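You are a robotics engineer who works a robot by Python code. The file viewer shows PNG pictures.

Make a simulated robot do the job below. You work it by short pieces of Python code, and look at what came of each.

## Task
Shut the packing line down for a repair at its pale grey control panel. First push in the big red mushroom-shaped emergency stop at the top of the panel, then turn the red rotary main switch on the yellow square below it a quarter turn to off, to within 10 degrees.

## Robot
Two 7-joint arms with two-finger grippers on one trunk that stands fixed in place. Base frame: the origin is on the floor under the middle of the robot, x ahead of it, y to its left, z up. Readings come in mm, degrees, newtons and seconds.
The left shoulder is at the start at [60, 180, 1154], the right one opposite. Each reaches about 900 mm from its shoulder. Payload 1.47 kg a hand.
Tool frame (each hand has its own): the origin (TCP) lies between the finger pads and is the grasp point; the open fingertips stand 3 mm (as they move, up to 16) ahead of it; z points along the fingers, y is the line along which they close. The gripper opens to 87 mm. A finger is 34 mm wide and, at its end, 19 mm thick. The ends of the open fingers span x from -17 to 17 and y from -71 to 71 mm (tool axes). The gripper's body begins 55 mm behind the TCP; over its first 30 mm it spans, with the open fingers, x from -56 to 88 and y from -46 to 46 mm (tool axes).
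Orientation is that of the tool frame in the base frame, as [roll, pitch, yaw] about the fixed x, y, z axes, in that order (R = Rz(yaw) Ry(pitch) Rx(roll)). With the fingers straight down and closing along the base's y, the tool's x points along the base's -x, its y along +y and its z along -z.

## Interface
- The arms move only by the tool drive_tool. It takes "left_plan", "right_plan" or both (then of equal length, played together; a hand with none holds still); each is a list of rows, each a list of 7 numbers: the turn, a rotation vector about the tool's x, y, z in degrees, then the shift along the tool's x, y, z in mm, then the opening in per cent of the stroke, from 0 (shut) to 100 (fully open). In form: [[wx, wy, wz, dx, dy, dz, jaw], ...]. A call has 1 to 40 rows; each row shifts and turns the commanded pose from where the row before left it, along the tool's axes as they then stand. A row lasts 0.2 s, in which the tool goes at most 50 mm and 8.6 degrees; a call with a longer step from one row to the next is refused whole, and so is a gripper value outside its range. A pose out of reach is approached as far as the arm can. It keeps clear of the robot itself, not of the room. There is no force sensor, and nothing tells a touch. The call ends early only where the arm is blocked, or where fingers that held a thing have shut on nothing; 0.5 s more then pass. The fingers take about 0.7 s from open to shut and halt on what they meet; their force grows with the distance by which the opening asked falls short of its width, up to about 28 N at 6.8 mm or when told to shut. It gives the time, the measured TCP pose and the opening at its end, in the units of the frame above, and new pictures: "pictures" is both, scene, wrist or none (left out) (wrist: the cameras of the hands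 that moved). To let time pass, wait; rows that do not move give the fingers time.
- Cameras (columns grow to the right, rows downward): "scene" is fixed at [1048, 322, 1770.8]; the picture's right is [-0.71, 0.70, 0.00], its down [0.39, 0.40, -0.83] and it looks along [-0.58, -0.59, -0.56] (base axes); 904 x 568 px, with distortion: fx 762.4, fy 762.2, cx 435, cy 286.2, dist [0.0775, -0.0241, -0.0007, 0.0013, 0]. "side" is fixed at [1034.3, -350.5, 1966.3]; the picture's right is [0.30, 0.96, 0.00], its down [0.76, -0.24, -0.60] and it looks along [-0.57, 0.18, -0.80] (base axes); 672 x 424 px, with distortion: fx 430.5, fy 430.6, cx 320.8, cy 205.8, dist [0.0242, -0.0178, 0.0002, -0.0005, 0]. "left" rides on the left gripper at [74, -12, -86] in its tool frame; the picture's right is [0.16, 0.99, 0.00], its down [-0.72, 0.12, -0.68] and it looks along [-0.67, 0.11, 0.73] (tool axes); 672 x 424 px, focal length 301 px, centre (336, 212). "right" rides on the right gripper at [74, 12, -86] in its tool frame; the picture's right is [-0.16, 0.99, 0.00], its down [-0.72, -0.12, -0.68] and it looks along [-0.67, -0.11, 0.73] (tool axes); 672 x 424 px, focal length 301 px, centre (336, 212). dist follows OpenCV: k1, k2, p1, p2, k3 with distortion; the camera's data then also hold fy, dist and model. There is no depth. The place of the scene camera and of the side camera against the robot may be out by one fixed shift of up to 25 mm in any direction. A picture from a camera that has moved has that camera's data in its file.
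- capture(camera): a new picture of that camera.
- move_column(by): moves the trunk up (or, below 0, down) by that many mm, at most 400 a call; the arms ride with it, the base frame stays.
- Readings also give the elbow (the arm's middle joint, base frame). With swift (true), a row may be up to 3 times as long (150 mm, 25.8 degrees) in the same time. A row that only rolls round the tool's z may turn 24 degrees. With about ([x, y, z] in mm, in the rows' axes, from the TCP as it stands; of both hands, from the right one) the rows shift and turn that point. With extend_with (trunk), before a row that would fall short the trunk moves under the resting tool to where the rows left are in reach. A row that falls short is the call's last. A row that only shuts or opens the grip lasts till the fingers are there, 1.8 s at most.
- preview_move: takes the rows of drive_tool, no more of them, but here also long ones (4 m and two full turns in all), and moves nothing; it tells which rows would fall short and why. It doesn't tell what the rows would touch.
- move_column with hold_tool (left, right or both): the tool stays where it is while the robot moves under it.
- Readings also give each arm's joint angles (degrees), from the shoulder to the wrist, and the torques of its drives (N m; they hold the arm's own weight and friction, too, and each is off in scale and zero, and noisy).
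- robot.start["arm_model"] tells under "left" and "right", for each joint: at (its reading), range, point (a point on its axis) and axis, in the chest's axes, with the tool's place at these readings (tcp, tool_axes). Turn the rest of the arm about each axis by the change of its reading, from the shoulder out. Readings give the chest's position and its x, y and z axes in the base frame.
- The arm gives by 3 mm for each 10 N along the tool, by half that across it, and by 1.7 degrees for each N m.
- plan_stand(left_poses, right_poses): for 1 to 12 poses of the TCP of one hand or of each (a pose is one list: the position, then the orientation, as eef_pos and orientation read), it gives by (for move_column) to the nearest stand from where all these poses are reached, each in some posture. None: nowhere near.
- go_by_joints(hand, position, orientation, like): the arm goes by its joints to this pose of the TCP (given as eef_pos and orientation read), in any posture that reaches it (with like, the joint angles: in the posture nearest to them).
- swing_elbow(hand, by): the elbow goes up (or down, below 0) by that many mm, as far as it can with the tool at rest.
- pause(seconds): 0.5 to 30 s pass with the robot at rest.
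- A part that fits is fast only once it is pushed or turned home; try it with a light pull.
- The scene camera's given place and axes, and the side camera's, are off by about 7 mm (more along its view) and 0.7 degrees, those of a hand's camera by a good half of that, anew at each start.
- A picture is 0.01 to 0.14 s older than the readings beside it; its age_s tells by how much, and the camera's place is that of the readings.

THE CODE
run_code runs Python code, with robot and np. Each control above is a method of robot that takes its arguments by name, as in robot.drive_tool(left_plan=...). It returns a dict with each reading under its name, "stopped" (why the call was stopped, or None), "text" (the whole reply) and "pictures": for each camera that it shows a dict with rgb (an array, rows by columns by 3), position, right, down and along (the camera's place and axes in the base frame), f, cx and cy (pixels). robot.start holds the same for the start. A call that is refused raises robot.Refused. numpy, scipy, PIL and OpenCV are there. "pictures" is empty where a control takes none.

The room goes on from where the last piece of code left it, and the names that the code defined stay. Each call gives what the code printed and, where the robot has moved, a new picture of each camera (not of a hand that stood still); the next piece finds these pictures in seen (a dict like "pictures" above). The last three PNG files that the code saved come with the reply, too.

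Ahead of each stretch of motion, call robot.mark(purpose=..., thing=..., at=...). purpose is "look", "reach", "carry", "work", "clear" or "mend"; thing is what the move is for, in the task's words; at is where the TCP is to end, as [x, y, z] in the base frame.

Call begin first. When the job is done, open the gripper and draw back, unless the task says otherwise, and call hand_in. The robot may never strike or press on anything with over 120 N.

Request:
begin()

```text
The code runs in /workdir/runs/start0.
time_s: 0.0
left_eef_pos: [320.5, 20.2, 1493.8]
left_orientation: [-179.9, 0.0, -180.0]
left_width: 87.0
left_joint angles: [-50.4, 9.6, 1.7, 70.6, -13.8, 115.2, 48.0]
left_joint torques: [-2.61, -4.09, 2.37, -9.17, 0.0, 0.0, 0.0]
left_elbow: [121.4, 228.7, 1509.1]
right_eef_pos: [348.7, -308.6, 1439.5]
right_orientation: [-179.9, 0.0, 180.0]
right_width: 86.8
right_joint angles: [9.1, -9.7, 13.9, 83.5, -18.5, 106.7, -0.7]
right_joint torques: [-1.48, -6.91, 2.73, -6.79, 0.11, -0.01, -0.07]
right_elbow: [38.4, -294.0, 1500.8]
trunk travel left (down, up): [-154.0, 76.0]
chest position: [30.1, 0.9, 1154.1]
chest axes: [[1.0, 0.0, 0.0], [0.0, 1.0, 0.0], [0.0, 0.0, 1.0]]
at 0 s; pictures: scene, right, left, side
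```

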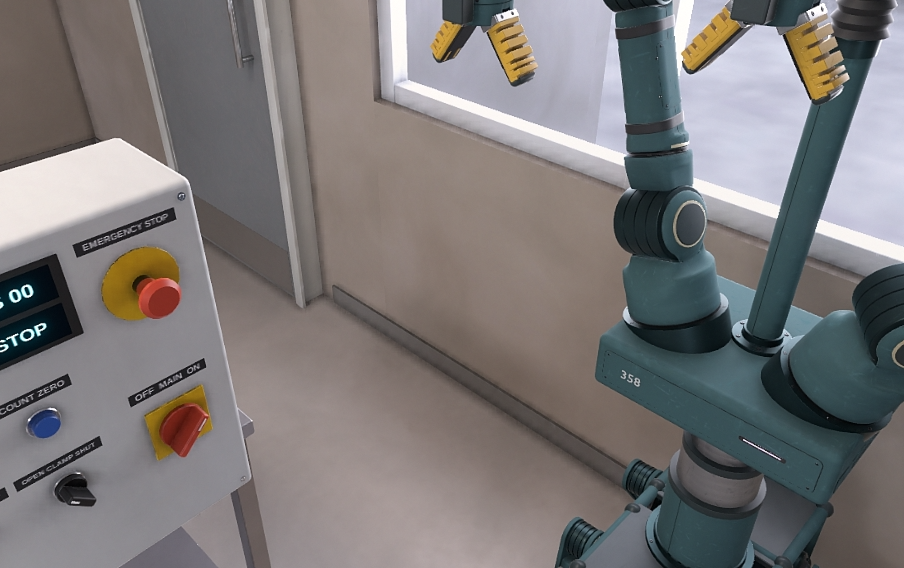

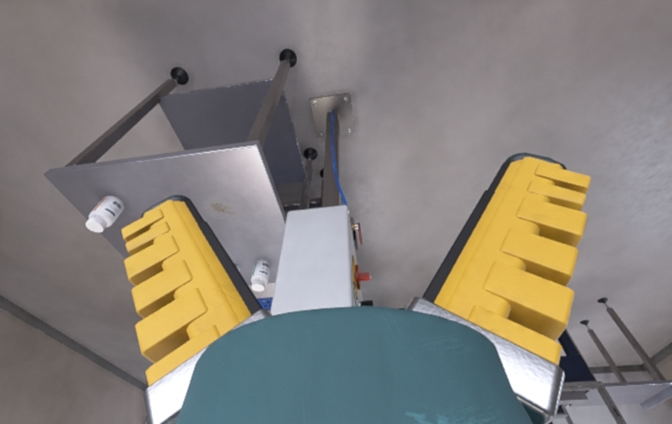

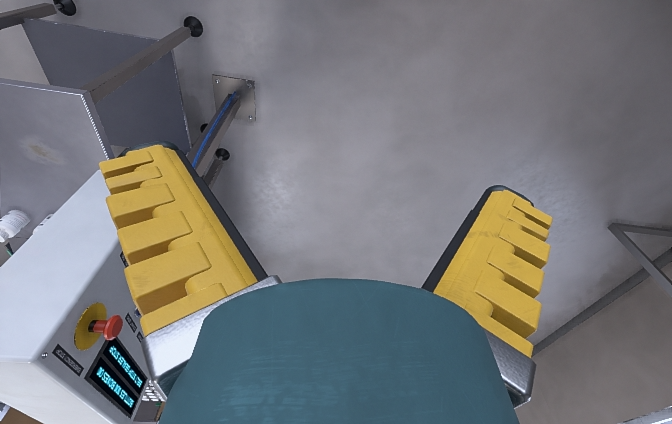

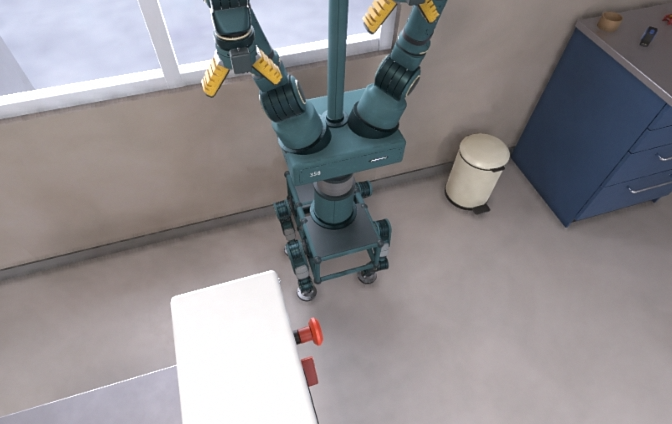

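```python
import numpy as np, cv2, json
from PIL import Image
S=robot.start
print(S.keys())
for k,v in S['pictures'].items():
    print(k,{a:(b if a!='rgb' else b.shape) for a,b in v.items()})
print(S['arm_model'])
P0=S['pictures']
def crop(p,box,sc,name):
    im=Image.fromarray(p['rgb']).crop(box); im=im.resize((im.width*sc,im.height*sc),Image.BICUBIC); im.save(name)
crop(P0['scene'],(60,180,280,480),4,'a.png')
crop(P0['side'],(240,260,360,424),6,'b.png')
crop(P0['right'],(300,190,400,320),8,'c.png')
```

```text
dict_keys(['stopped', 'text', 'time_s', 'left_eef_pos', 'left_orientation', 'left_width', 'left_joint angles', 'left_joint torques', 'left_elbow', 'right_eef_pos', 'right_orientation', 'right_width', 'right_joint angles', 'right_joint torques', 'right_elbow', 'trunk travel left (down, up)', 'chest position', 'chest axes', 'pictures', 'arm_model'])
scene {'position': array([1048. ,  322. , 1770.8]), 'right': array([-0.7119,  0.7023,  0.    ]), 'down': array([ 0.393 ,  0.3984, -0.8287]), 'along': array([-0.582 , -0.59  , -0.5597]), 'f': 762.4, 'cx': 435.0, 'cy': 286.2, 'fy': 762.2, 'dist': array([ 0.0775, -0.0241, -0.0007,  0.0013,  0.    ]), 'model': 'radial', 'age_s': 0.028, 'rgb': (568, 904, 3)}
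right {'position': array([ 272. , -295.9, 1525.6]), 'right': array([1.571e-01, 9.875e-01, 2.000e-04]), 'down': array([ 0.7239, -0.1153,  0.6801]), 'along': array([ 0.6717, -0.1066, -0.7332]), 'f': 300.8, 'cx': 336.0, 'cy': 212.0, 'age_s': 0.02, 'rgb': (424, 672, 3)}
left {'position': array([ 247.7,    9.6, 1580.7]), 'right': array([-1.569e-01,  9.877e-01, -3.000e-04]), 'down': array([0.7237, 0.1152, 0.6804]), 'along': array([ 0.672 ,  0.1066, -0.7328]), 'f': 300.8, 'cx': 336.0, 'cy': 212.0, 'age_s': 0.04, 'rgb': (424, 672, 3)}
side {'position': array([1034.3, -350.5, 1966.3]), 'right': array([0.2962, 0.9551, 0.    ]), 'down': array([ 0.7628, -0.2366, -0.6018]), 'along': array([-0.5748,  0.1782, -0.7987]), 'f': 430.5, 'cx': 320.8, 'cy': 205.8, 'fy': 430.6, 'dist': array([ 0.0242, -0.0178,  0.0002, -0.0005,  0.    ]), 'model': 'radial', 'age_s': 0.04, 'rgb': (424, 672, 3)}
{'left': {'at': [-50.43, 9.63, 1.75, 70.65, -13.76, 115.16, 48.01], 'range': [[-129.0, 129.0], [-84.0, 118.0], [-147.0, 147.0], [2.0, 147.0], [-164.0, 164.0], [-115.0, 115.0], [-172.0, 172.0]], 'point': [[30.0, 122.9, -155.6], [30.0, 179.7, 0.0], [41.6, 203.4, 106.0], [91.5, 229.1, 357.4], [152.8, 174.2, 436.1], [291.1, 20.5, 533.3], [291.1, 20.5, 463.3]], 'axis': [[0.0, 0.3429, 0.9394], [0.7709, 0.5984, -0.2184], [-0.1065, -0.217, -0.9704], [0.7897, 0.5746, -0.2152], [-0.6054, 0.6727, -0.4254], [0.7433, 0.669, 0.0], [-0.0002, 0.0002, 1.0]], 'slides': [False, False, False, False, False, False, False], 'tcp': [291.2, 20.5, 340.9], 'tool_axes': [[-1.0, 0.0001, -0.0002], [0.0001, 1.0, -0.0002], [0.0002, -0.0002, -1.0]]}, 'right': {'at': [9.07, -9.68, 13.86, 83.47, -18.48, 106.73, -0.66], 'range': [[-129.0, 129.0], [-84.0, 118.0], [-147.0, 147.0], [2.0, 147.0], [-164.0, 164.0], [-115.0, 115.0], [-172.0, 172.0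]], 'point': [[30.0, -122.9, -155.6], [30.0, -179.7, 0.0], [11.9, -213.9, 102.1], [6.5, -292.8, 347.2], [99.1, -305.7, 412.3], [317.8, -308.3, 478.0], [317.8, -308.3, 408.0]], 'axis': [[0.0, 0.3429, -0.9394], [0.1576, 0.9276, 0.3386], [-0.166, -0.3131, 0.9351], [-0.0803, 0.9494, 0.3037], [0.9576, -0.0111, 0.2879], [0.0116, 0.9999, 0.0001], [0.0, 0.0001, -1.0]], 'slides': [False, False, False, False, False, False, False], 'tcp': [317.8, -308.3, 285.6], 'tool_axes': [[-1.0, 0.0, 0.0], [0.0, 1.0, 0.0001], [0.0, 0.0001, -1.0]]}}
at 0 s; pictures: a.png, b.png, c.png
```

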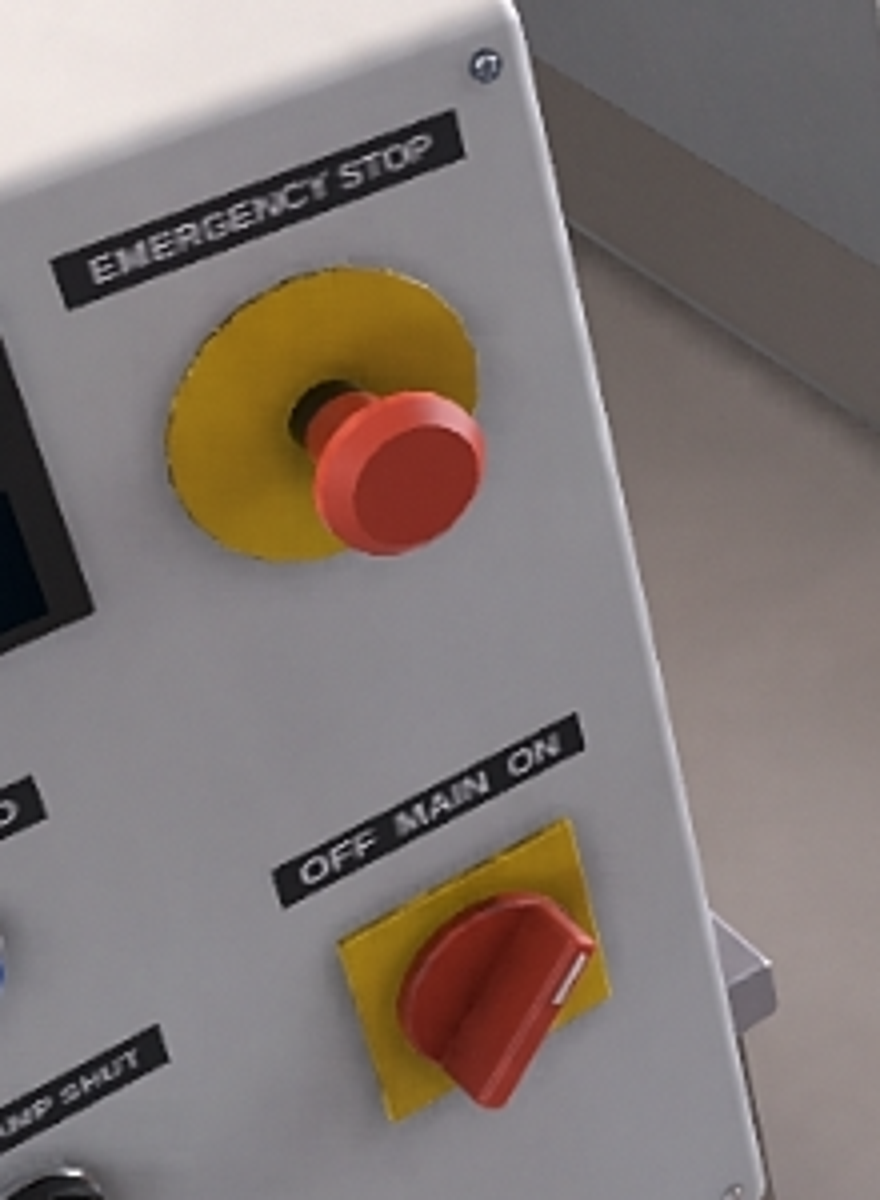

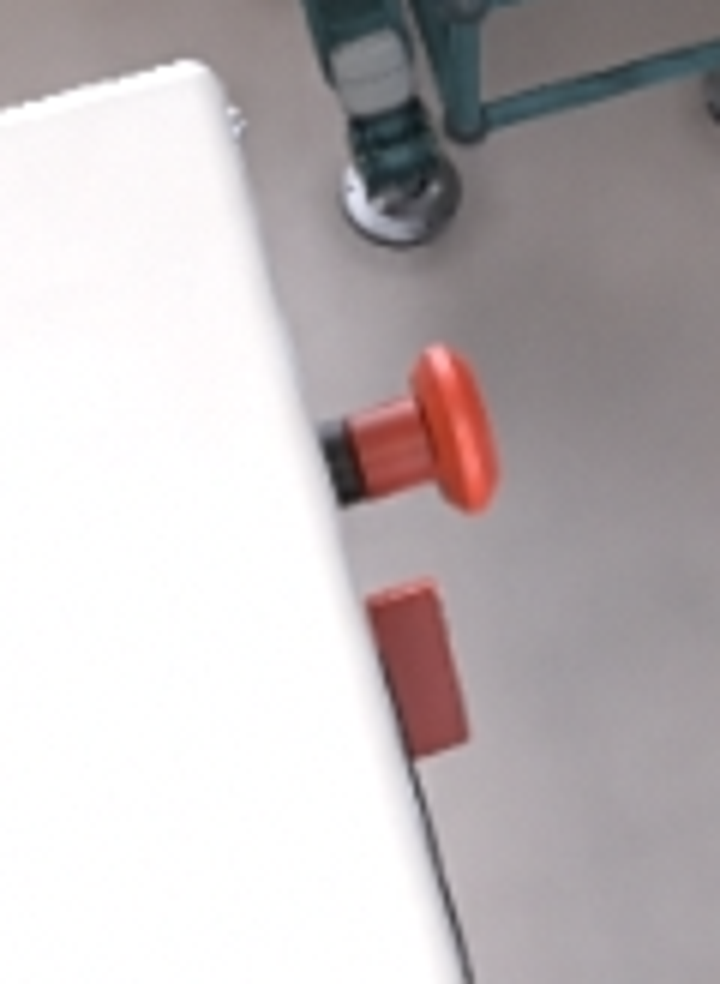

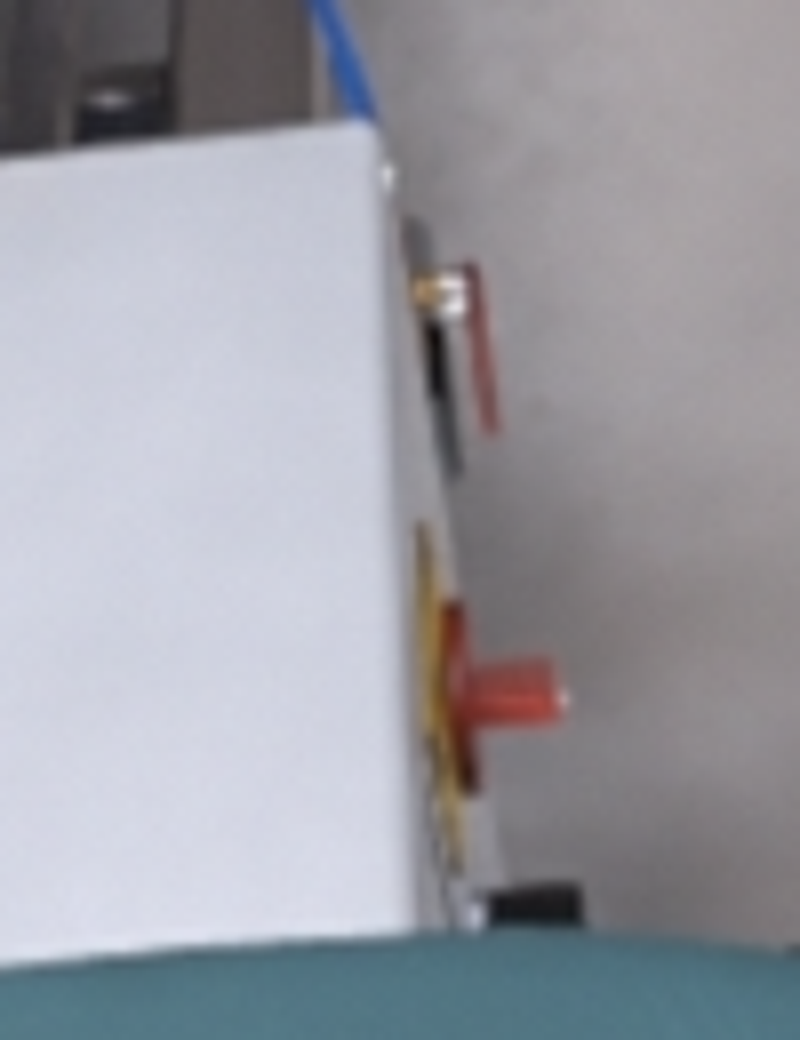

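```python
crop(P0['left'],(30,280,180,424),7,'a.png')
def ray(p,uv):
    K=np.array([[p['f'],0,p['cx']],[0,p.get('fy',p['f']),p['cy']],[0,0,1]])
    d=np.array(p.get('dist',np.zeros(5)),float)
    x,y=cv2.undistortPoints(np.array([[uv]],float),K,d)[0,0]
    v=x*p['right']+y*p['down']+p['along']
    return np.array(p['position'],float),v/np.linalg.norm(v)
def proj(p,X):
    K=np.array([[p['f'],0,p['cx']],[0,p.get('fy',p['f']),p['cy']],[0,0,1]])
    d=np.array(p.get('dist',np.zeros(5)),float)
    X=np.atleast_2d(X)-p['position']
    C=np.stack([X@p['right'],X@p['down'],X@p['along']],1)
    return cv2.projectPoints(C,np.zeros(3),np.zeros(3),K,d)[0][:,0]
def tri(rs):
    A=np.zeros((3,3));b=np.zeros(3)
    for o,v in rs:
        M=np.eye(3)-np.outer(v,v);A+=M;b+=M@o
    X=np.linalg.solve(A,b)
    return X.round(1),[round(float(np.linalg.norm(np.cross(X-o,v))),1) for o,v in rs]
def c(box,sc,x,y): return (box[0]+(x+.5)/sc-.5,box[1]+(y+.5)/sc-.5)
sc=lambda x,y: ray(P0['scene'],c((60,180),4,x,y))
sd=lambda x,y: ray(P0['side'],c((240,260),6,x,y))
rt=lambda x,y: ray(P0['right'],c((300,190),8,x,y))
print('estop top',tri([sc(415,486),sd(487,424)]))
print('screw',tri([sc(485,65),sd(237,122)]))
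print('handle top tip',tri([sc(586,943),sd(433,582)]))
print('handle top tip',tri([sc(586,943),sd(433,582),rt(562,705)]))
print('handle bottom',tri([sc(490,1103),sd(468,741)]))
```

```text
estop top (array([ 812. , -281.4, 1352.8]), [1.5, 1.5])
screw (array([ 754.4, -323.9, 1427.8]), [1.8, 1.8])
handle top tip (array([ 792. , -292.1, 1184.8]), [1.4, 1.4])
handle top tip (array([ 787.3, -300.7, 1173.2]), [2.8, 9.7, 8.2])
handle bottom (array([ 828.2, -292.6, 1149. ]), [0.4, 0.4])
at 0 s; pictures: a.png
```

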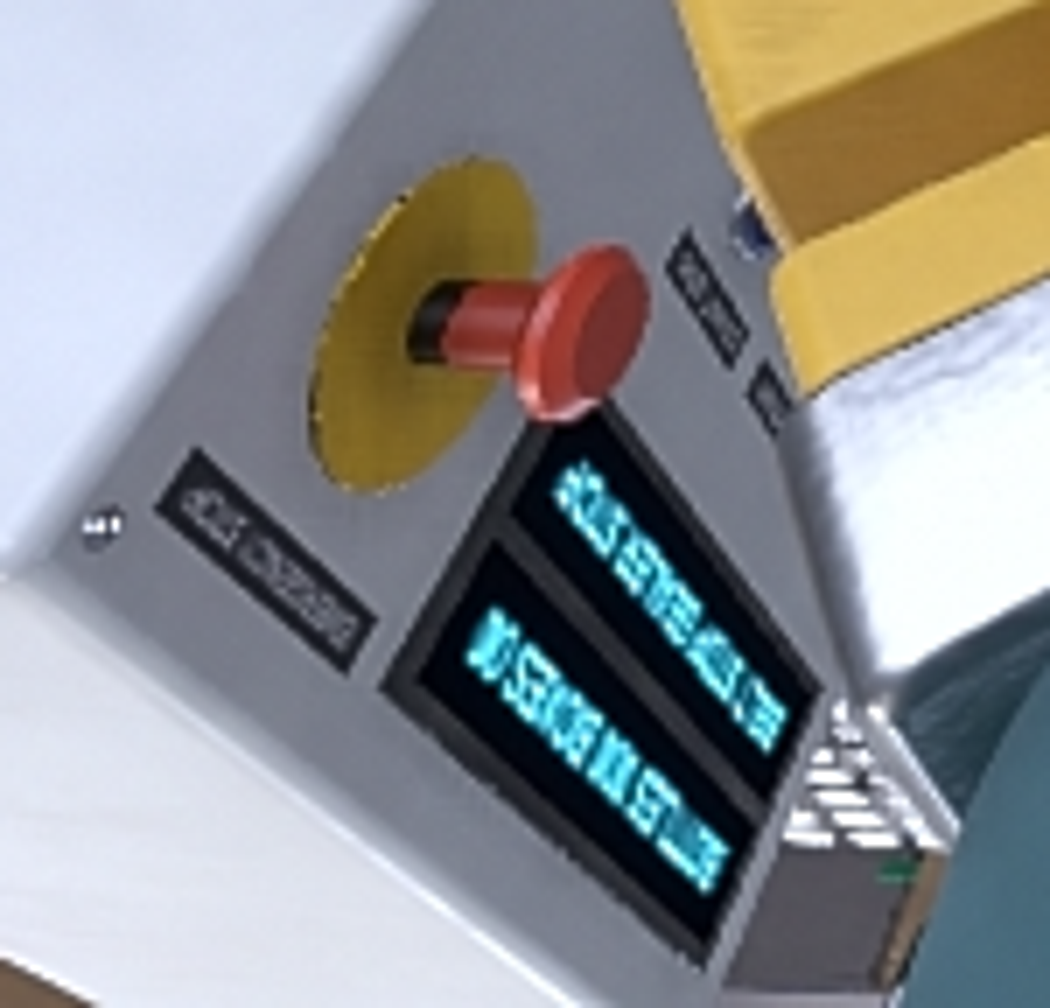

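```python
lf=lambda x,y: ray(P0['left'],c((30,280),7,x,y))
print('estop top',tri([sc(415,486),lf(607,322)]),tri([sd(487,424),lf(607,322)]))
print('screw',tri([sc(485,65),lf(102,527)]),tri([sd(237,122),lf(102,527)]))
for n,a,b in [('lab TR',(455,110),(153,510)),('lab BR',(466,157),(195,447)),('lab TL',(50,261),(349,677)),('lab BL',(69,311),(379,621)),('disp BR',(95,609),(556,406)),]:
    print(n,tri([sc(*a),lf(*b)]))
print('disp TR', tri([ray(P0['scene'],(56.5,253.5)),lf(379,687)]))
# check robot in scene
for cam in ['scene','side']:
    im=P0[cam]['rgb'].copy()
    for h in ['left','right']:
        p=np.array(S[h+'_eef_pos'])
        for d in [(0,0,0),(0,43.5,-3),(0,-43.5,-3),(17,43.5,-3),(-17,43.5,-3),(17,-43.5,-3),(-17,-43.5,-3)]:
            u=proj(P0[cam],p+np.array(d))[0]
            cv2.circle(im,(int(round(u[0])),int(round(u[1]))),1,(255,0,0),-1)
    if cam=='scene': crop({'rgb':im},(400,0,904,150),3,'a.png')
    else: crop({'rgb':im},(180,0,460,120),5,'b.png')
```

```text
estop top (array([ 806.5, -295.1, 1335.2]), [6.3, 6.3]) (array([ 800.9, -283.2, 1333.1]), [4.8, 4.8])
screw (array([ 749. , -336.2, 1411.8]), [7.8, 7.8]) (array([ 740.6, -324.3, 1407.8]), [2.1, 2.1])
lab TR (array([ 759.2, -335.7, 1403.8]), [7.2, 7.2])
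lab BR (array([ 759. , -335.7, 1390.6]), [7.2, 7.2])
lab TL (array([ 859.1, -336.1, 1402.7]), [6.5, 6.5])
lab BL (array([ 858.4, -336.1, 1389.7]), [6.0, 6.0])
disp BR (array([ 875.3, -329.7, 1323. ]), [0.0, 0.0])
disp TR (array([ 873.7, -336.2, 1400. ]), [6.3, 6.3])
at 0 s; pictures: a.png, b.png
```

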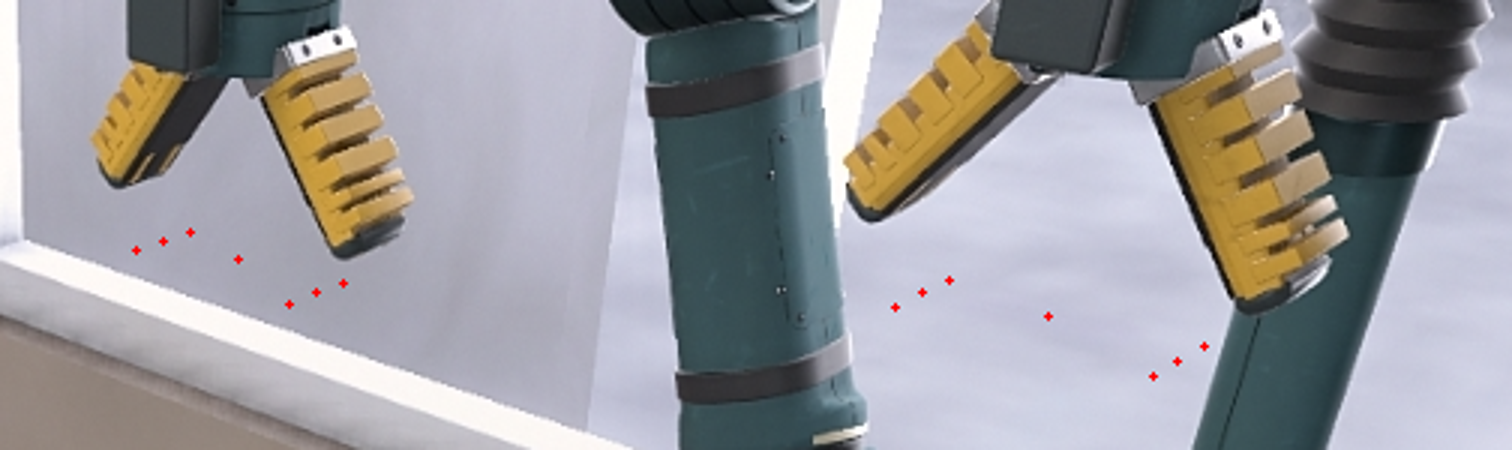

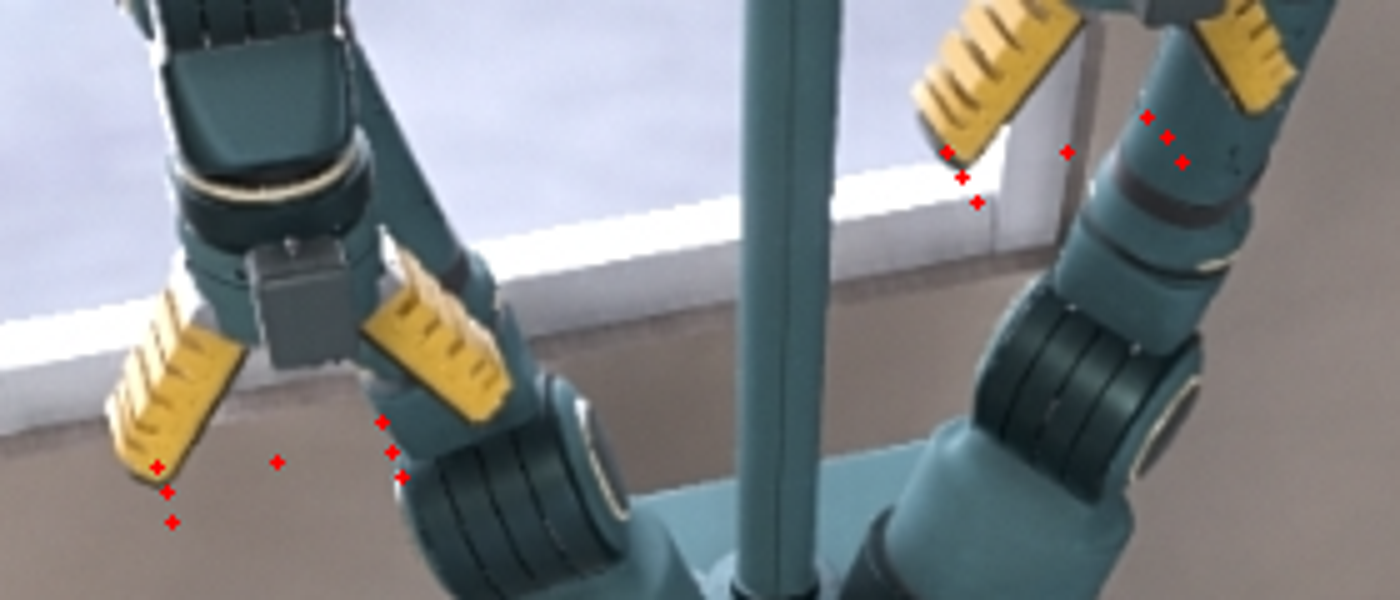

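```python
from scipy.spatial.transform import Rotation as Rot, Slerp
from scipy.optimize import least_squares
def Rof(o): return Rot.from_euler('xyz',o,degrees=True).as_matrix()
AM=S['arm_model']['right']
def fk(q,chest=np.array([30,0,1154.])):
    T=np.eye(4); pts=[]
    for i in range(7):
        a=np.array(AM['axis'][i]);a/=np.linalg.norm(a);p=np.array(AM['point'][i])
        pts.append(T[:3,:3]@p+T[:3,3]+chest)
        R=Rot.from_rotvec(a*np.radians(q[i]-AM['at'][i])).as_matrix()
        M=np.eye(4);M[:3,:3]=R;M[:3,3]=p-R@p;T=T@M
    return T[:3,:3]@np.array(AM['tcp'])+T[:3,3]+chest,T[:3,:3]@np.array(AM['tool_axes']).T,np.array(pts)
# observations: (picture, camera, point name, uv)
OBS=[]
def ob(p,cam,name,uv,s=0.7): OBS.append((p,cam,name,np.array(uv,float),s))
for n,xy in dict(E=(415,486),screw=(485,65),lTR=(455,110),lBR=(466,157),lTL=(50,261),lBL=(69,311),hT=(586,943),hB=(490,1103)).items(): ob(P0['scene'],'scene',n,c((60,180),4,*xy))
ob(P0['scene'],'scene','dTR',(56.5,253.5))
for n,xy in dict(E=(487,424),screw=(237,122),hT=(433,582),hB=(468,741)).items(): ob(P0['side'],'side',n,c((240,260),6,*xy),1.0)
for n,xy in dict(E=(607,322),screw=(102,527),lTR=(153,510),lBR=(195,447),lTL=(349,677),lBL=(379,621),dTR=(379,687)).items(): ob(P0['left'],'left',n,c((30,280),7,*xy))
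ob(P0['right'],'right','hT',c((300,190),8,560,705),1.5)
ob(P0['right'],'right','screw2',c((300,190),8,387,175),1)
ob(P0['scene'],'scene','screw2',(243.5,479),1)
crop(P0['scene'],(110,340,270,500),7,'a.png')
crop(P0['scene'],(420,0,560,110),8,'b.png')
crop(P0['scene'],(670,0,870,120),6,'c.png')
def frame(z,xhint):
    z=np.array(z,float);z/=np.linalg.norm(z);x=np.array(xhint,float);x=x-z*(x@z);x/=np.linalg.norm(x)
    return np.stack([x,np.cross(z,x),z],1)
def eul(R): return Rot.from_matrix(R).as_euler('xyz',degrees=True)
for a in [0,10,14,17,20,25]:
    z=[np.sin(np.radians(a)),-np.cos(np.radians(a)),0]
    ps=[[803,-300,1150]+list(eul(frame(z,h))) for h in ([-1,0,1],[0,0,1],[1,0,1])]
    try: print(a,robot.plan_stand(right_poses=ps)['text'])
    except Exception as e: print(a,e)
```

```text
solution.py:74: UserWarning: Gimbal lock detected. Setting third angle to zero since it is not possible to uniquely determine all angles.
0 by: None
10 by: None
14 by: None
17 by: None
20 by: None
25 by: 0.0
at 0 s; pictures: scene, side, a.png, b.png, c.png
```

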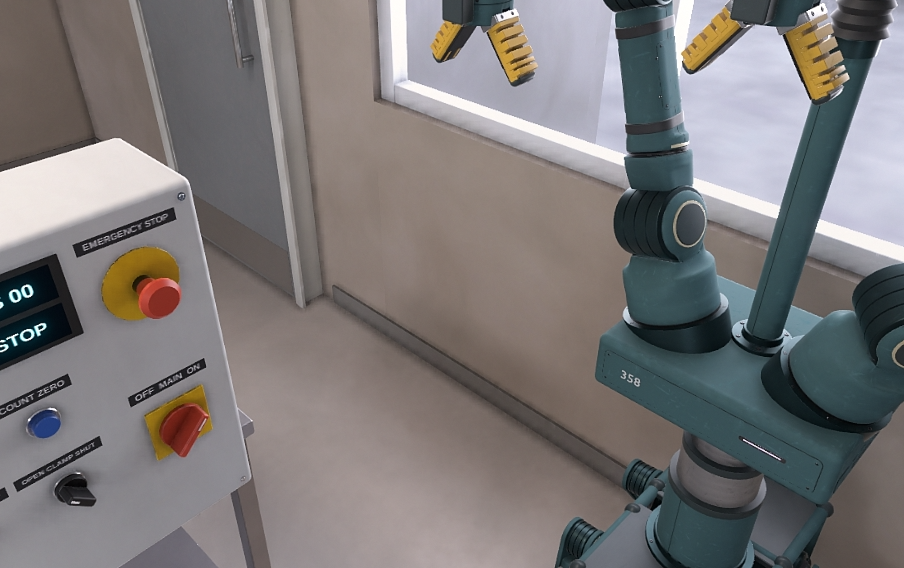

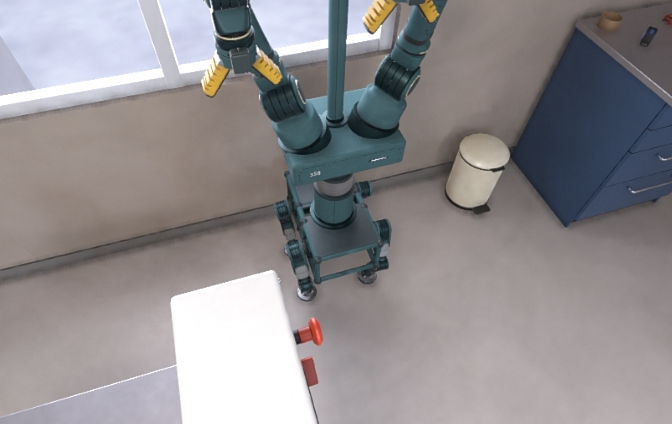

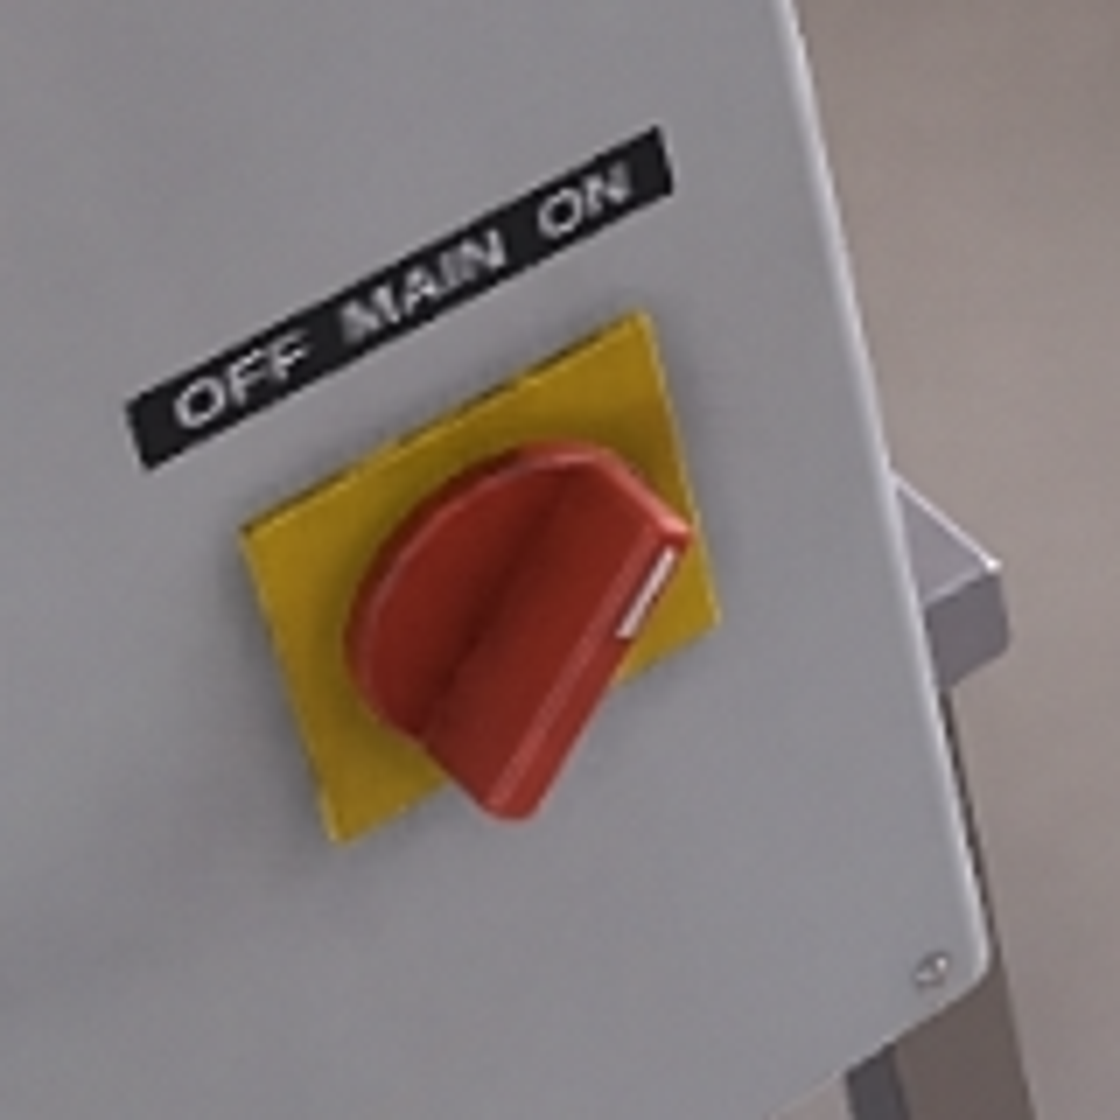

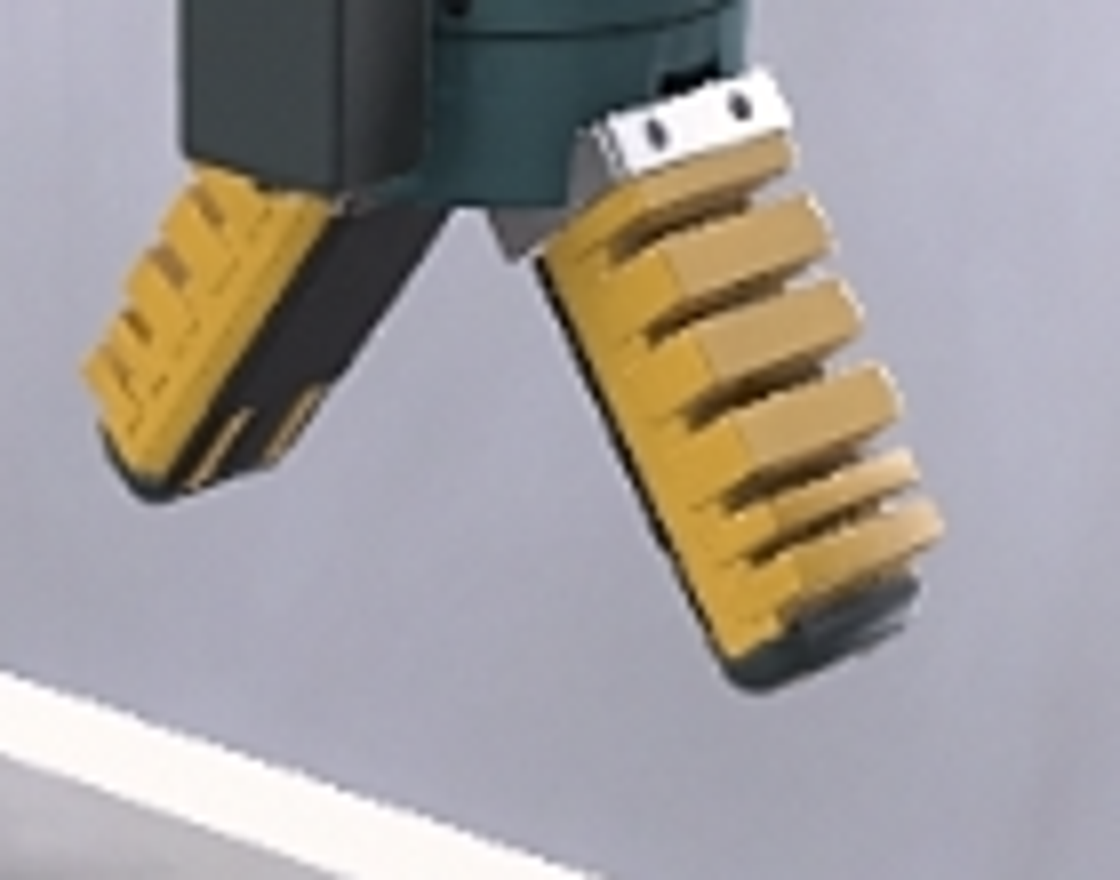

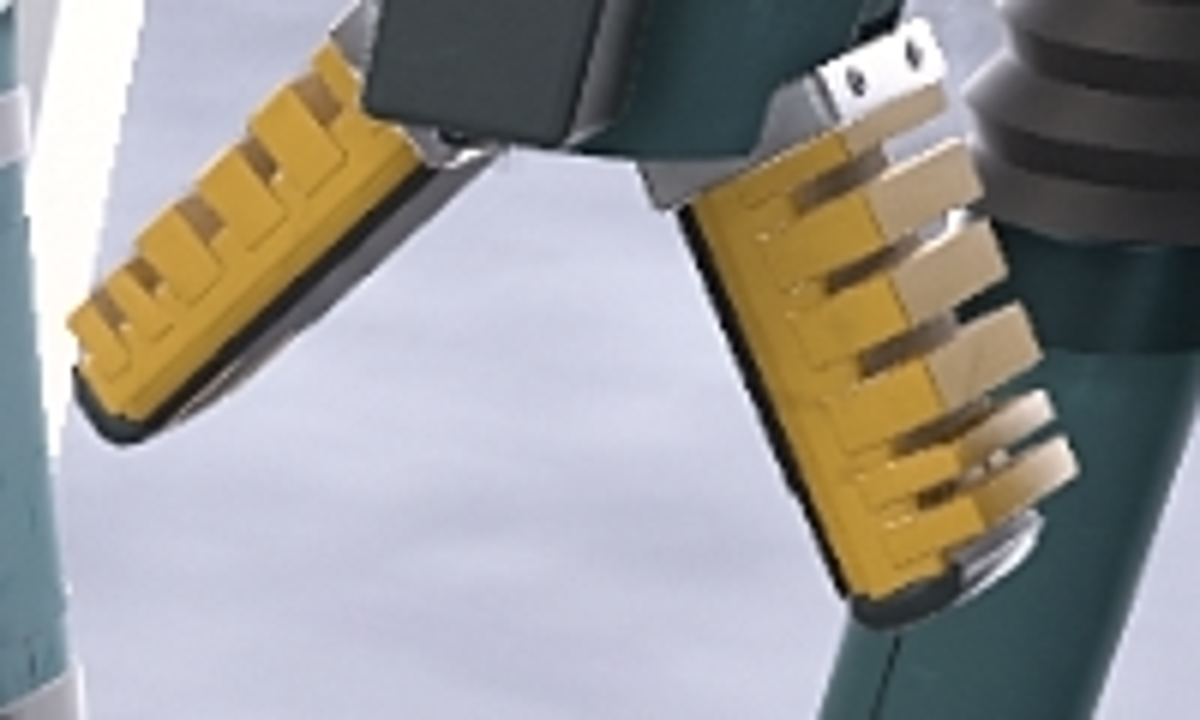

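```python
OBS=[o for o in OBS if not (o[1]=='scene' and o[2] in('screw2','hT','hB'))]
for n,xy in dict(screw2=(932,970),hT=(680,533),hB=(513,820),yTL=(240,536),yTR=(648,315),yBR=(720,624),yBL=(340,846),mTL=(123,405),mTR=(659,125),mBR=(675,191),mBL=(146,472)).items(): ob(P0['scene'],'scene',n,c((110,340),7,*xy))
TOBS=[]
def tob(p,cam,pos,ori,sgn,uv,s=1.5): TOBS.append((p,cam,np.array(pos),Rof(ori),sgn,np.array(uv),s))
for h,box,k,a,b,cam in [('right',(420,0),8,(152,497),(755,687),'scene'),('left',(670,0),6,(122,439),(885,624),'scene'),('right',(180,0),5,(158,485),(483,422),'side'),('left',(180,0),5,(960,166),(1258,114),'side')]:
    tob(P0[cam],cam,S[h+'_eef_pos'],S[h+'_orientation'],-1,c(box,k,*a)); tob(P0[cam],cam,S[h+'_eef_pos'],S[h+'_orientation'],1,c(box,k,*b))
CAMS=['scene','side','left','right']
def corr(p,d):
    B=np.stack([p['right'],p['down'],p['along']],1)
    B2=B@Rot.from_rotvec(np.radians(d[3:])).as_matrix()
    q=dict(p);q['position']=p['position']+B@d[:3];q['right'],q['down'],q['along']=B2.T
    return q
PLANE=dict(screw=1.5,screw2=1.5,lTR=.3,lBR=.3,lTL=.3,lBL=.3,mTL=.3,mTR=.3,mBR=.3,mBL=.3,yTL=1.5,yTR=1.5,yBR=1.5,yBL=1.5)
EXTRA=[]
def bundle(show=True):
    global D,PT,YAW,Y0,TIP
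    names=sorted({o[2] for o in OBS})
    def un(x): return {k:x[6*i:6*i+6] for i,k in enumerate(CAMS)},x[24:27],x[27:30],x[30],x[31],{n:x[32+3*i:35+3*i] for i,n in enumerate(names)}
    def res(x):
        D,sh,tip,yaw,y0,PT=un(x);r=[]
        for p,cam,n,uv,s in OBS: r+=list((proj(corr(p,D[cam]),PT[n])[0]-uv)/s)
        for p,cam,pos,R,sg,uv,s in TOBS: r+=list((proj(corr(p,D[cam]),pos+R@(tip*[1,sg,1]))[0]-uv)/s)
        for k in CAMS:
            if k in('scene','side'):
                B=np.stack([P0[k]['right'],P0[k]['down'],P0[k]['along']],1)
                r+=list((D[k][:3]-B.T@sh)/[4,4,7])+list(D[k][3:]/.45)
            else: r+=list(D[k][:3]/[2.3,2.3,3.5])+list(D[k][3:]/.27)
        r+=list(sh/13)+list((tip-[-14,55,2.5])/[2.5,5,1])
        n=np.array([-np.sin(np.radians(yaw)),np.cos(np.radians(yaw)),0]);t=np.array([n[1],-n[0],0])
        for k,hh in PLANE.items():
            if k in PT: r.append(((PT[k]-[800,y0,0])@n-hh)/.6)
        for a,b in[('lTR','lTL'),('lBR','lBL'),('mTL','mTR'),('mBL','mBR'),('yTL','yTR'),('yBL','yBR')]: r.append((PT[a][2]-PT[b][2])/.2)
        for a,b in[('screw','screw2'),('yTL','yBL'),('yTR','yBR')]: r.append((PT[a]-PT[b])@t/.2)
        r.append((PT['hT']-PT['hB'])@n/.3)
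        dd=(PT['hT']+PT['hB'])/2-(PT['yTL']+PT['yTR']+PT['yBL']+PT['yBR'])/4
        r+=[dd@t/1,dd[2]/1]
        for f in EXTRA: r+=list(f(D,PT,n,t,y0))
        return np.array(r)
    x0=np.r_[np.zeros(27),-14,55,2.5,0,-330,np.tile([800,-320,1250.],len(names))]
    s=least_squares(res,x0);s=least_squares(res,s.x,loss='soft_l1',f_scale=2)
    D,sh,TIP,YAW,Y0,PT=un(s.x)
    sg=un(np.sqrt(np.diag(np.linalg.inv(s.jac.T@s.jac))))
    if show:
        print('cost',s.cost,len(s.fun)-len(x0),'shift',sh.round(1),'tip',TIP.round(1),'yaw',round(YAW,2),round(sg[3],2),'y0',round(Y0,1))
        for k in D: print(k,D[k].round(2))
        for k in PT: print(k,PT[k].round(1),sg[5][k].round(1))
        print('big',[(o[1],o[2],s.fun[2*i:2*i+2].round(1)) for i,o in enumerate(OBS) if abs(s.fun[2*i:2*i+2]).max()>2])
bundle()
def rows_of(poses,start):
    p,R=start;out=[]
    for p2,R2,j in poses:
        out.append([float(v) for v in list(np.degrees(Rot.from_matrix(R.T@R2).as_rotvec()))+list(R.T@(np.array(p2)-p))+[j]]);p,R=np.array(p2),R2
    return out
cur=(np.array(S['right_eef_pos']),Rof(S['right_orientation']))
for a in [12,15,18,21,24]:
    z=[np.sin(np.radians(a)),-np.cos(np.radians(a)),0]
    ps=[([760,-220,1250],frame([.42,-.9,0],[-1,0,1]),0)]+[([803,-300,1150],frame(z,h),0) for h in ([-1,0,1],[0,0,1],[1,0,1])]
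    print(a,robot.preview_move(right_plan=rows_of(ps,cur))['text'])
```

```text
cost 10.524772623807095 48 shift [  8.3  -9.  -11.7] tip [-13.8  62.7   2.4] yaw 6480.35 0.47 y0 -338.8
scene [-9.88 11.36  7.53 -0.44  0.21  0.66]
side [-8.71 17.1  -4.25  0.06 -0.26 -0.07]
left [-0.48  0.55 -1.26  0.   -0.04 -0.01]
right [ 1.23 -0.84  0.69  0.12  0.23  0.  ]
E [ 815.1 -296.6 1328.4] [3.1 2.4 2.2]
dTR [ 880.3 -337.8 1393.7] [3.3 2.7 2.2]
hB [ 833.1 -306.1 1121.3] [3.2 2.4 3.2]
hT [ 796.4 -306.3 1158. ] [3.1 2.3 2.9]
lBL [ 865.1 -338.1 1382.9] [3.2 2.5 2. ]
lBR [ 766.1 -338.5 1382.9] [3.  2.3 2. ]
lTL [ 865.7 -338.  1396.1] [3.2 2.5 1.9]
lTR [ 766.2 -338.5 1396.1] [3.  2.3 1.9]
mBL [ 860.3 -338.1 1193.7] [3.2 2.5 2.7]
mBR [ 770.7 -338.6 1193.6] [3.  2.3 2.7]
mTL [ 860.6 -338.1 1207.5] [3.2 2.5 2.6]
mTR [ 770.8 -338.6 1207.5] [3.  2.3 2.6]
screw [ 756.  -337.9 1404.6] [2.9 2.2 1.9]
screw2 [ 756.  -337.7  998.8] [2.9 2.3 3.8]
yBL [ 849.8 -337.  1105. ] [3.2 2.5 3.2]
yBR [ 780.3 -337.3 1105. ] [3.  2.3 3.2]
yTL [ 849.9 -337.1 1174. ] [3.2 2.5 2.8]
yTR [ 780.3 -337.3 1174. ] [3.  2.3 2.8]
big []
12 every row is in reach
15 every row is in reach
18 every row is in reach
21 every row is in reach
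24 every row is in reach
at 0 s; pictures: scene, side
```

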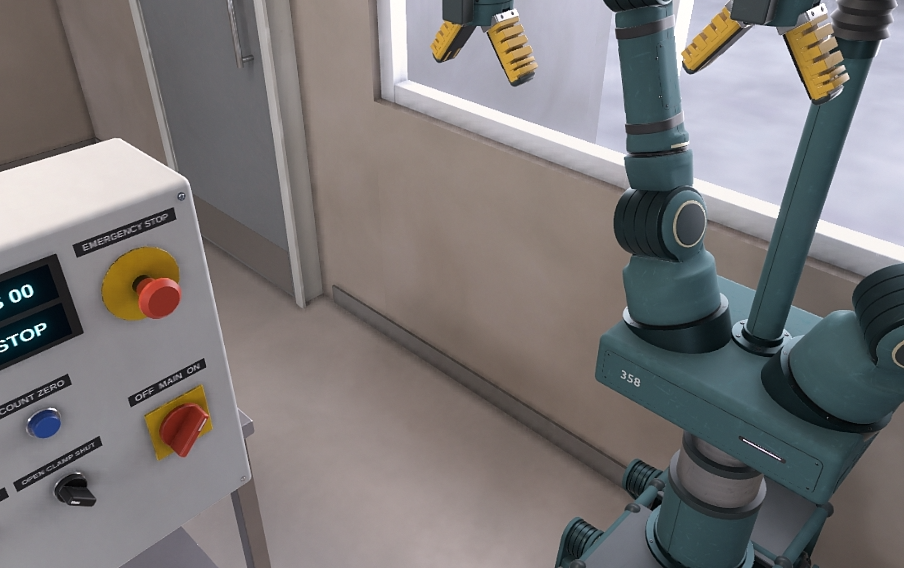

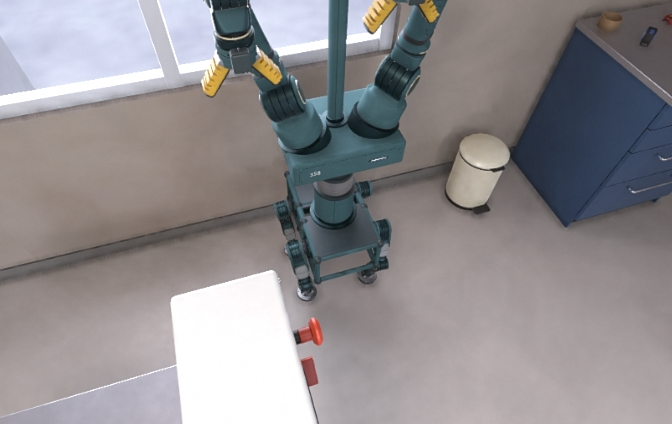

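```python
def sm(t): t=np.clip(t,0,1); return t*t*(3-2*t)
def ease(t,a=.25):
    t=float(np.clip(t,0,1));v=1/(1-a)
    return v*t*t/(2*a) if t<a else (1-v*(1-t)**2/(2*a) if t>1-a else v*(t-a/2))
def bez(ps,s):
    ps=[np.array(p,float) for p in ps]
    while len(ps)>1: ps=[(1-s)*a+s*b for a,b in zip(ps,ps[1:])]
    return ps[0]
def slerp(R0,R1,s): return R0@Rot.from_rotvec(s*Rot.from_matrix(R0.T@R1).as_rotvec()).as_matrix()
SH=np.array([60,-179.3,1154])
def report(poses,start):
    rows=rows_of(poses,start)
    for (p,R,j),r in zip(poses,rows):
        w=p-192.4*R[:,2]
        print(np.round(p,1),'reach',round(np.linalg.norm(w-SH)),'turn',round(np.linalg.norm(r[:3]),1),'step',round(np.linalg.norm(r[3:6]),1),round(j))
    print(robot.preview_move(right_plan=rows)['text']);return rows
a=np.radians(26);ph=np.radians(25)
zE=np.array([np.sin(a)*np.cos(ph),-np.cos(a),np.sin(a)*np.sin(ph)])
RE=frame(zE,[-np.sin(ph),0,np.cos(ph)])
pre=PT['E']+[-4,45,0]-16*zE
N=20
poses=[(bez([cur[0],[690,-170,1335],pre],ease(i/N)),slerp(cur[1],RE,ease(i/(N-1),.2)),100*(1-sm((i-3)/10))) for i in range(1,N+1)]
rows=report(poses,cur)
z=[np.sin(np.radians(19)),-np.cos(np.radians(19)),0]
more=[(PT['E']+[0,-18,0]-16*zE,RE,0),(pre,RE,0),([800,-260,1140],frame(z,[-1,0,1]),50)]+[([815,-310,1140],frame(z,h),0) for h in ([-1,0,1],[0,0,1],[1,0,1])]
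print(robot.preview_move(right_plan=rows_of(poses+more,cur))['text'])
```

```text
[ 353.2 -306.8 1438.1] reach 574 turn 1.1 step 5.1 100
[ 366.7 -301.4 1434. ] reach 576 turn 3.3 step 15.1 100
[ 388.8 -292.7 1427.3] reach 580 turn 5.5 step 24.7 100
[ 418.9 -281.4 1418.3] reach 587 turn 7.6 step 33.4 97
[ 456.2 -268.1 1407.3] reach 599 turn 8.3 step 41.0 90
[ 495.6 -255.1 1395.9] reach 613 turn 8.3 step 43.1 78
[ 533.1 -244.  1385.3] reach 629 turn 8.3 step 40.5 65
[ 568.5 -234.6 1375.6] reach 643 turn 8.3 step 37.9 50
[ 602.  -227.1 1366.8] reach 657 turn 8.3 step 35.4 35
[ 633.4 -221.4 1358.7] reach 669 turn 8.3 step 32.9 22
[ 662.8 -217.6 1351.6] reach 679 turn 8.3 step 30.5 10
[ 690.2 -215.6 1345.2] reach 686 turn 8.3 step 28.2 3
[ 715.5 -215.4 1339.7] reach 691 turn 8.3 step 26.0 0
[ 738.9 -217.  1335.1] reach 694 turn 8.3 step 23.9 0
[ 760.2 -220.5 1331.3] reach 693 turn 8.3 step 22.0 0
[ 777.7 -225.2 1328.6] reach 691 turn 7.6 step 18.3 0
[ 790.2 -229.9 1326.9] reach 689 turn 5.5 step 13.4 0
[ 798.5 -233.8 1326. ] reach 689 turn 3.3 step 9.2 0
[ 803.3 -236.3 1325.6] reach 690 turn 1.1 step 5.4 0
[ 804.8 -237.2 1325.5] reach 692 turn 0.0 step 1.8 0
every row is in reach
every row is in reach
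at 0 s; pictures: scene, side
```

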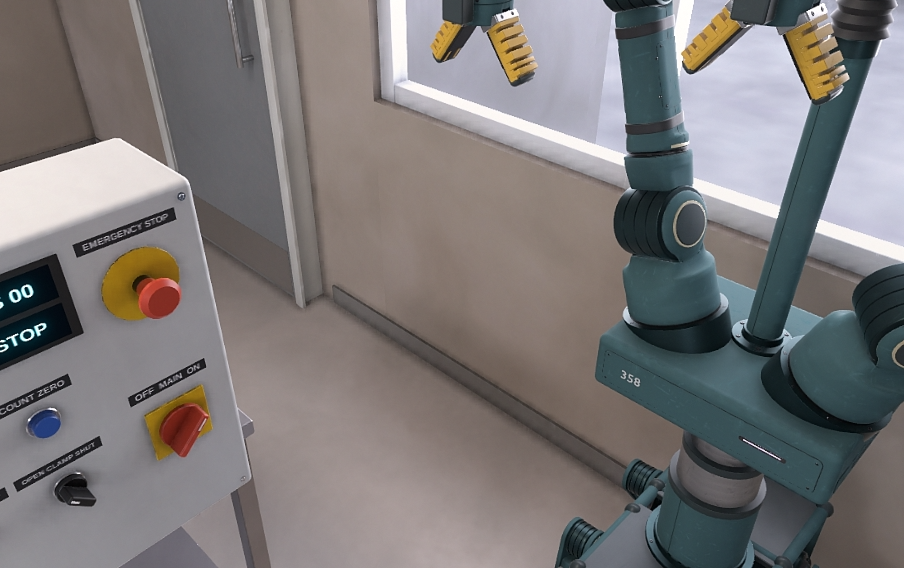

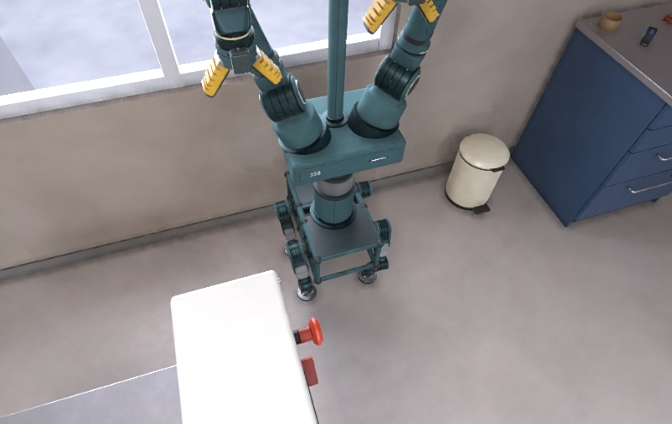

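```python
pre=PT['E']+[-9,40,0]-16*zE
poses=[(bez([cur[0],[660,-175,1335],pre],ease(i/N)),slerp(cur[1],RE,ease(i/(N-1),.2)),100*(1-sm((i-3)/10))) for i in range(1,N+1)]
robot.mark(purpose='reach',thing='emergency stop',at=[float(v) for v in pre])
r1=robot.drive_tool(right_plan=rows_of(poses,cur),pictures='both')
print(r1['text']);print(pre,eul(RE))
cmd=(pre,RE)
```

```text
time_s: 4.5
left_eef_pos: [320.7, 20.2, 1493.8]
left_orientation: [-179.9, 0.0, -180.0]
left_width: 87.0
left_joint angles: [-50.4, 9.7, 1.8, 70.6, -13.8, 115.2, 48.0]
left_joint torques: [-2.52, -4.05, 2.38, -9.13, -0.03, -0.01, -0.03]
left_elbow: [124.2, 230.0, 1513.0]
right_eef_pos: [798.6, -242.0, 1325.6]
right_orientation: [-64.2, -65.2, 180.0]
right_width: 0.0
right_joint angles: [-20.2, 65.5, -23.7, 38.3, -101.2, 77.3, -56.1]
right_joint torques: [-9.09, -26.42, -1.36, -7.8, -1.25, 0.21, -0.01]
right_elbow: [389.3, -122.1, 1301.9]
right joints allow a turn about the tool's z of: [230.0, -110.0]
trunk travel left (down, up): [-154.0, 76.0]
chest position: [30.3, 0.9, 1153.8]
chest axes: [[1.0, 0.0, -0.0002], [0.0, 1.0, 0.0], [0.0002, 0.0, 1.0]]
[ 799.7928774  -242.18902334 1325.45832469] [ -64.  -65. -180.]
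at 4 s; pictures: scene, right, side
```

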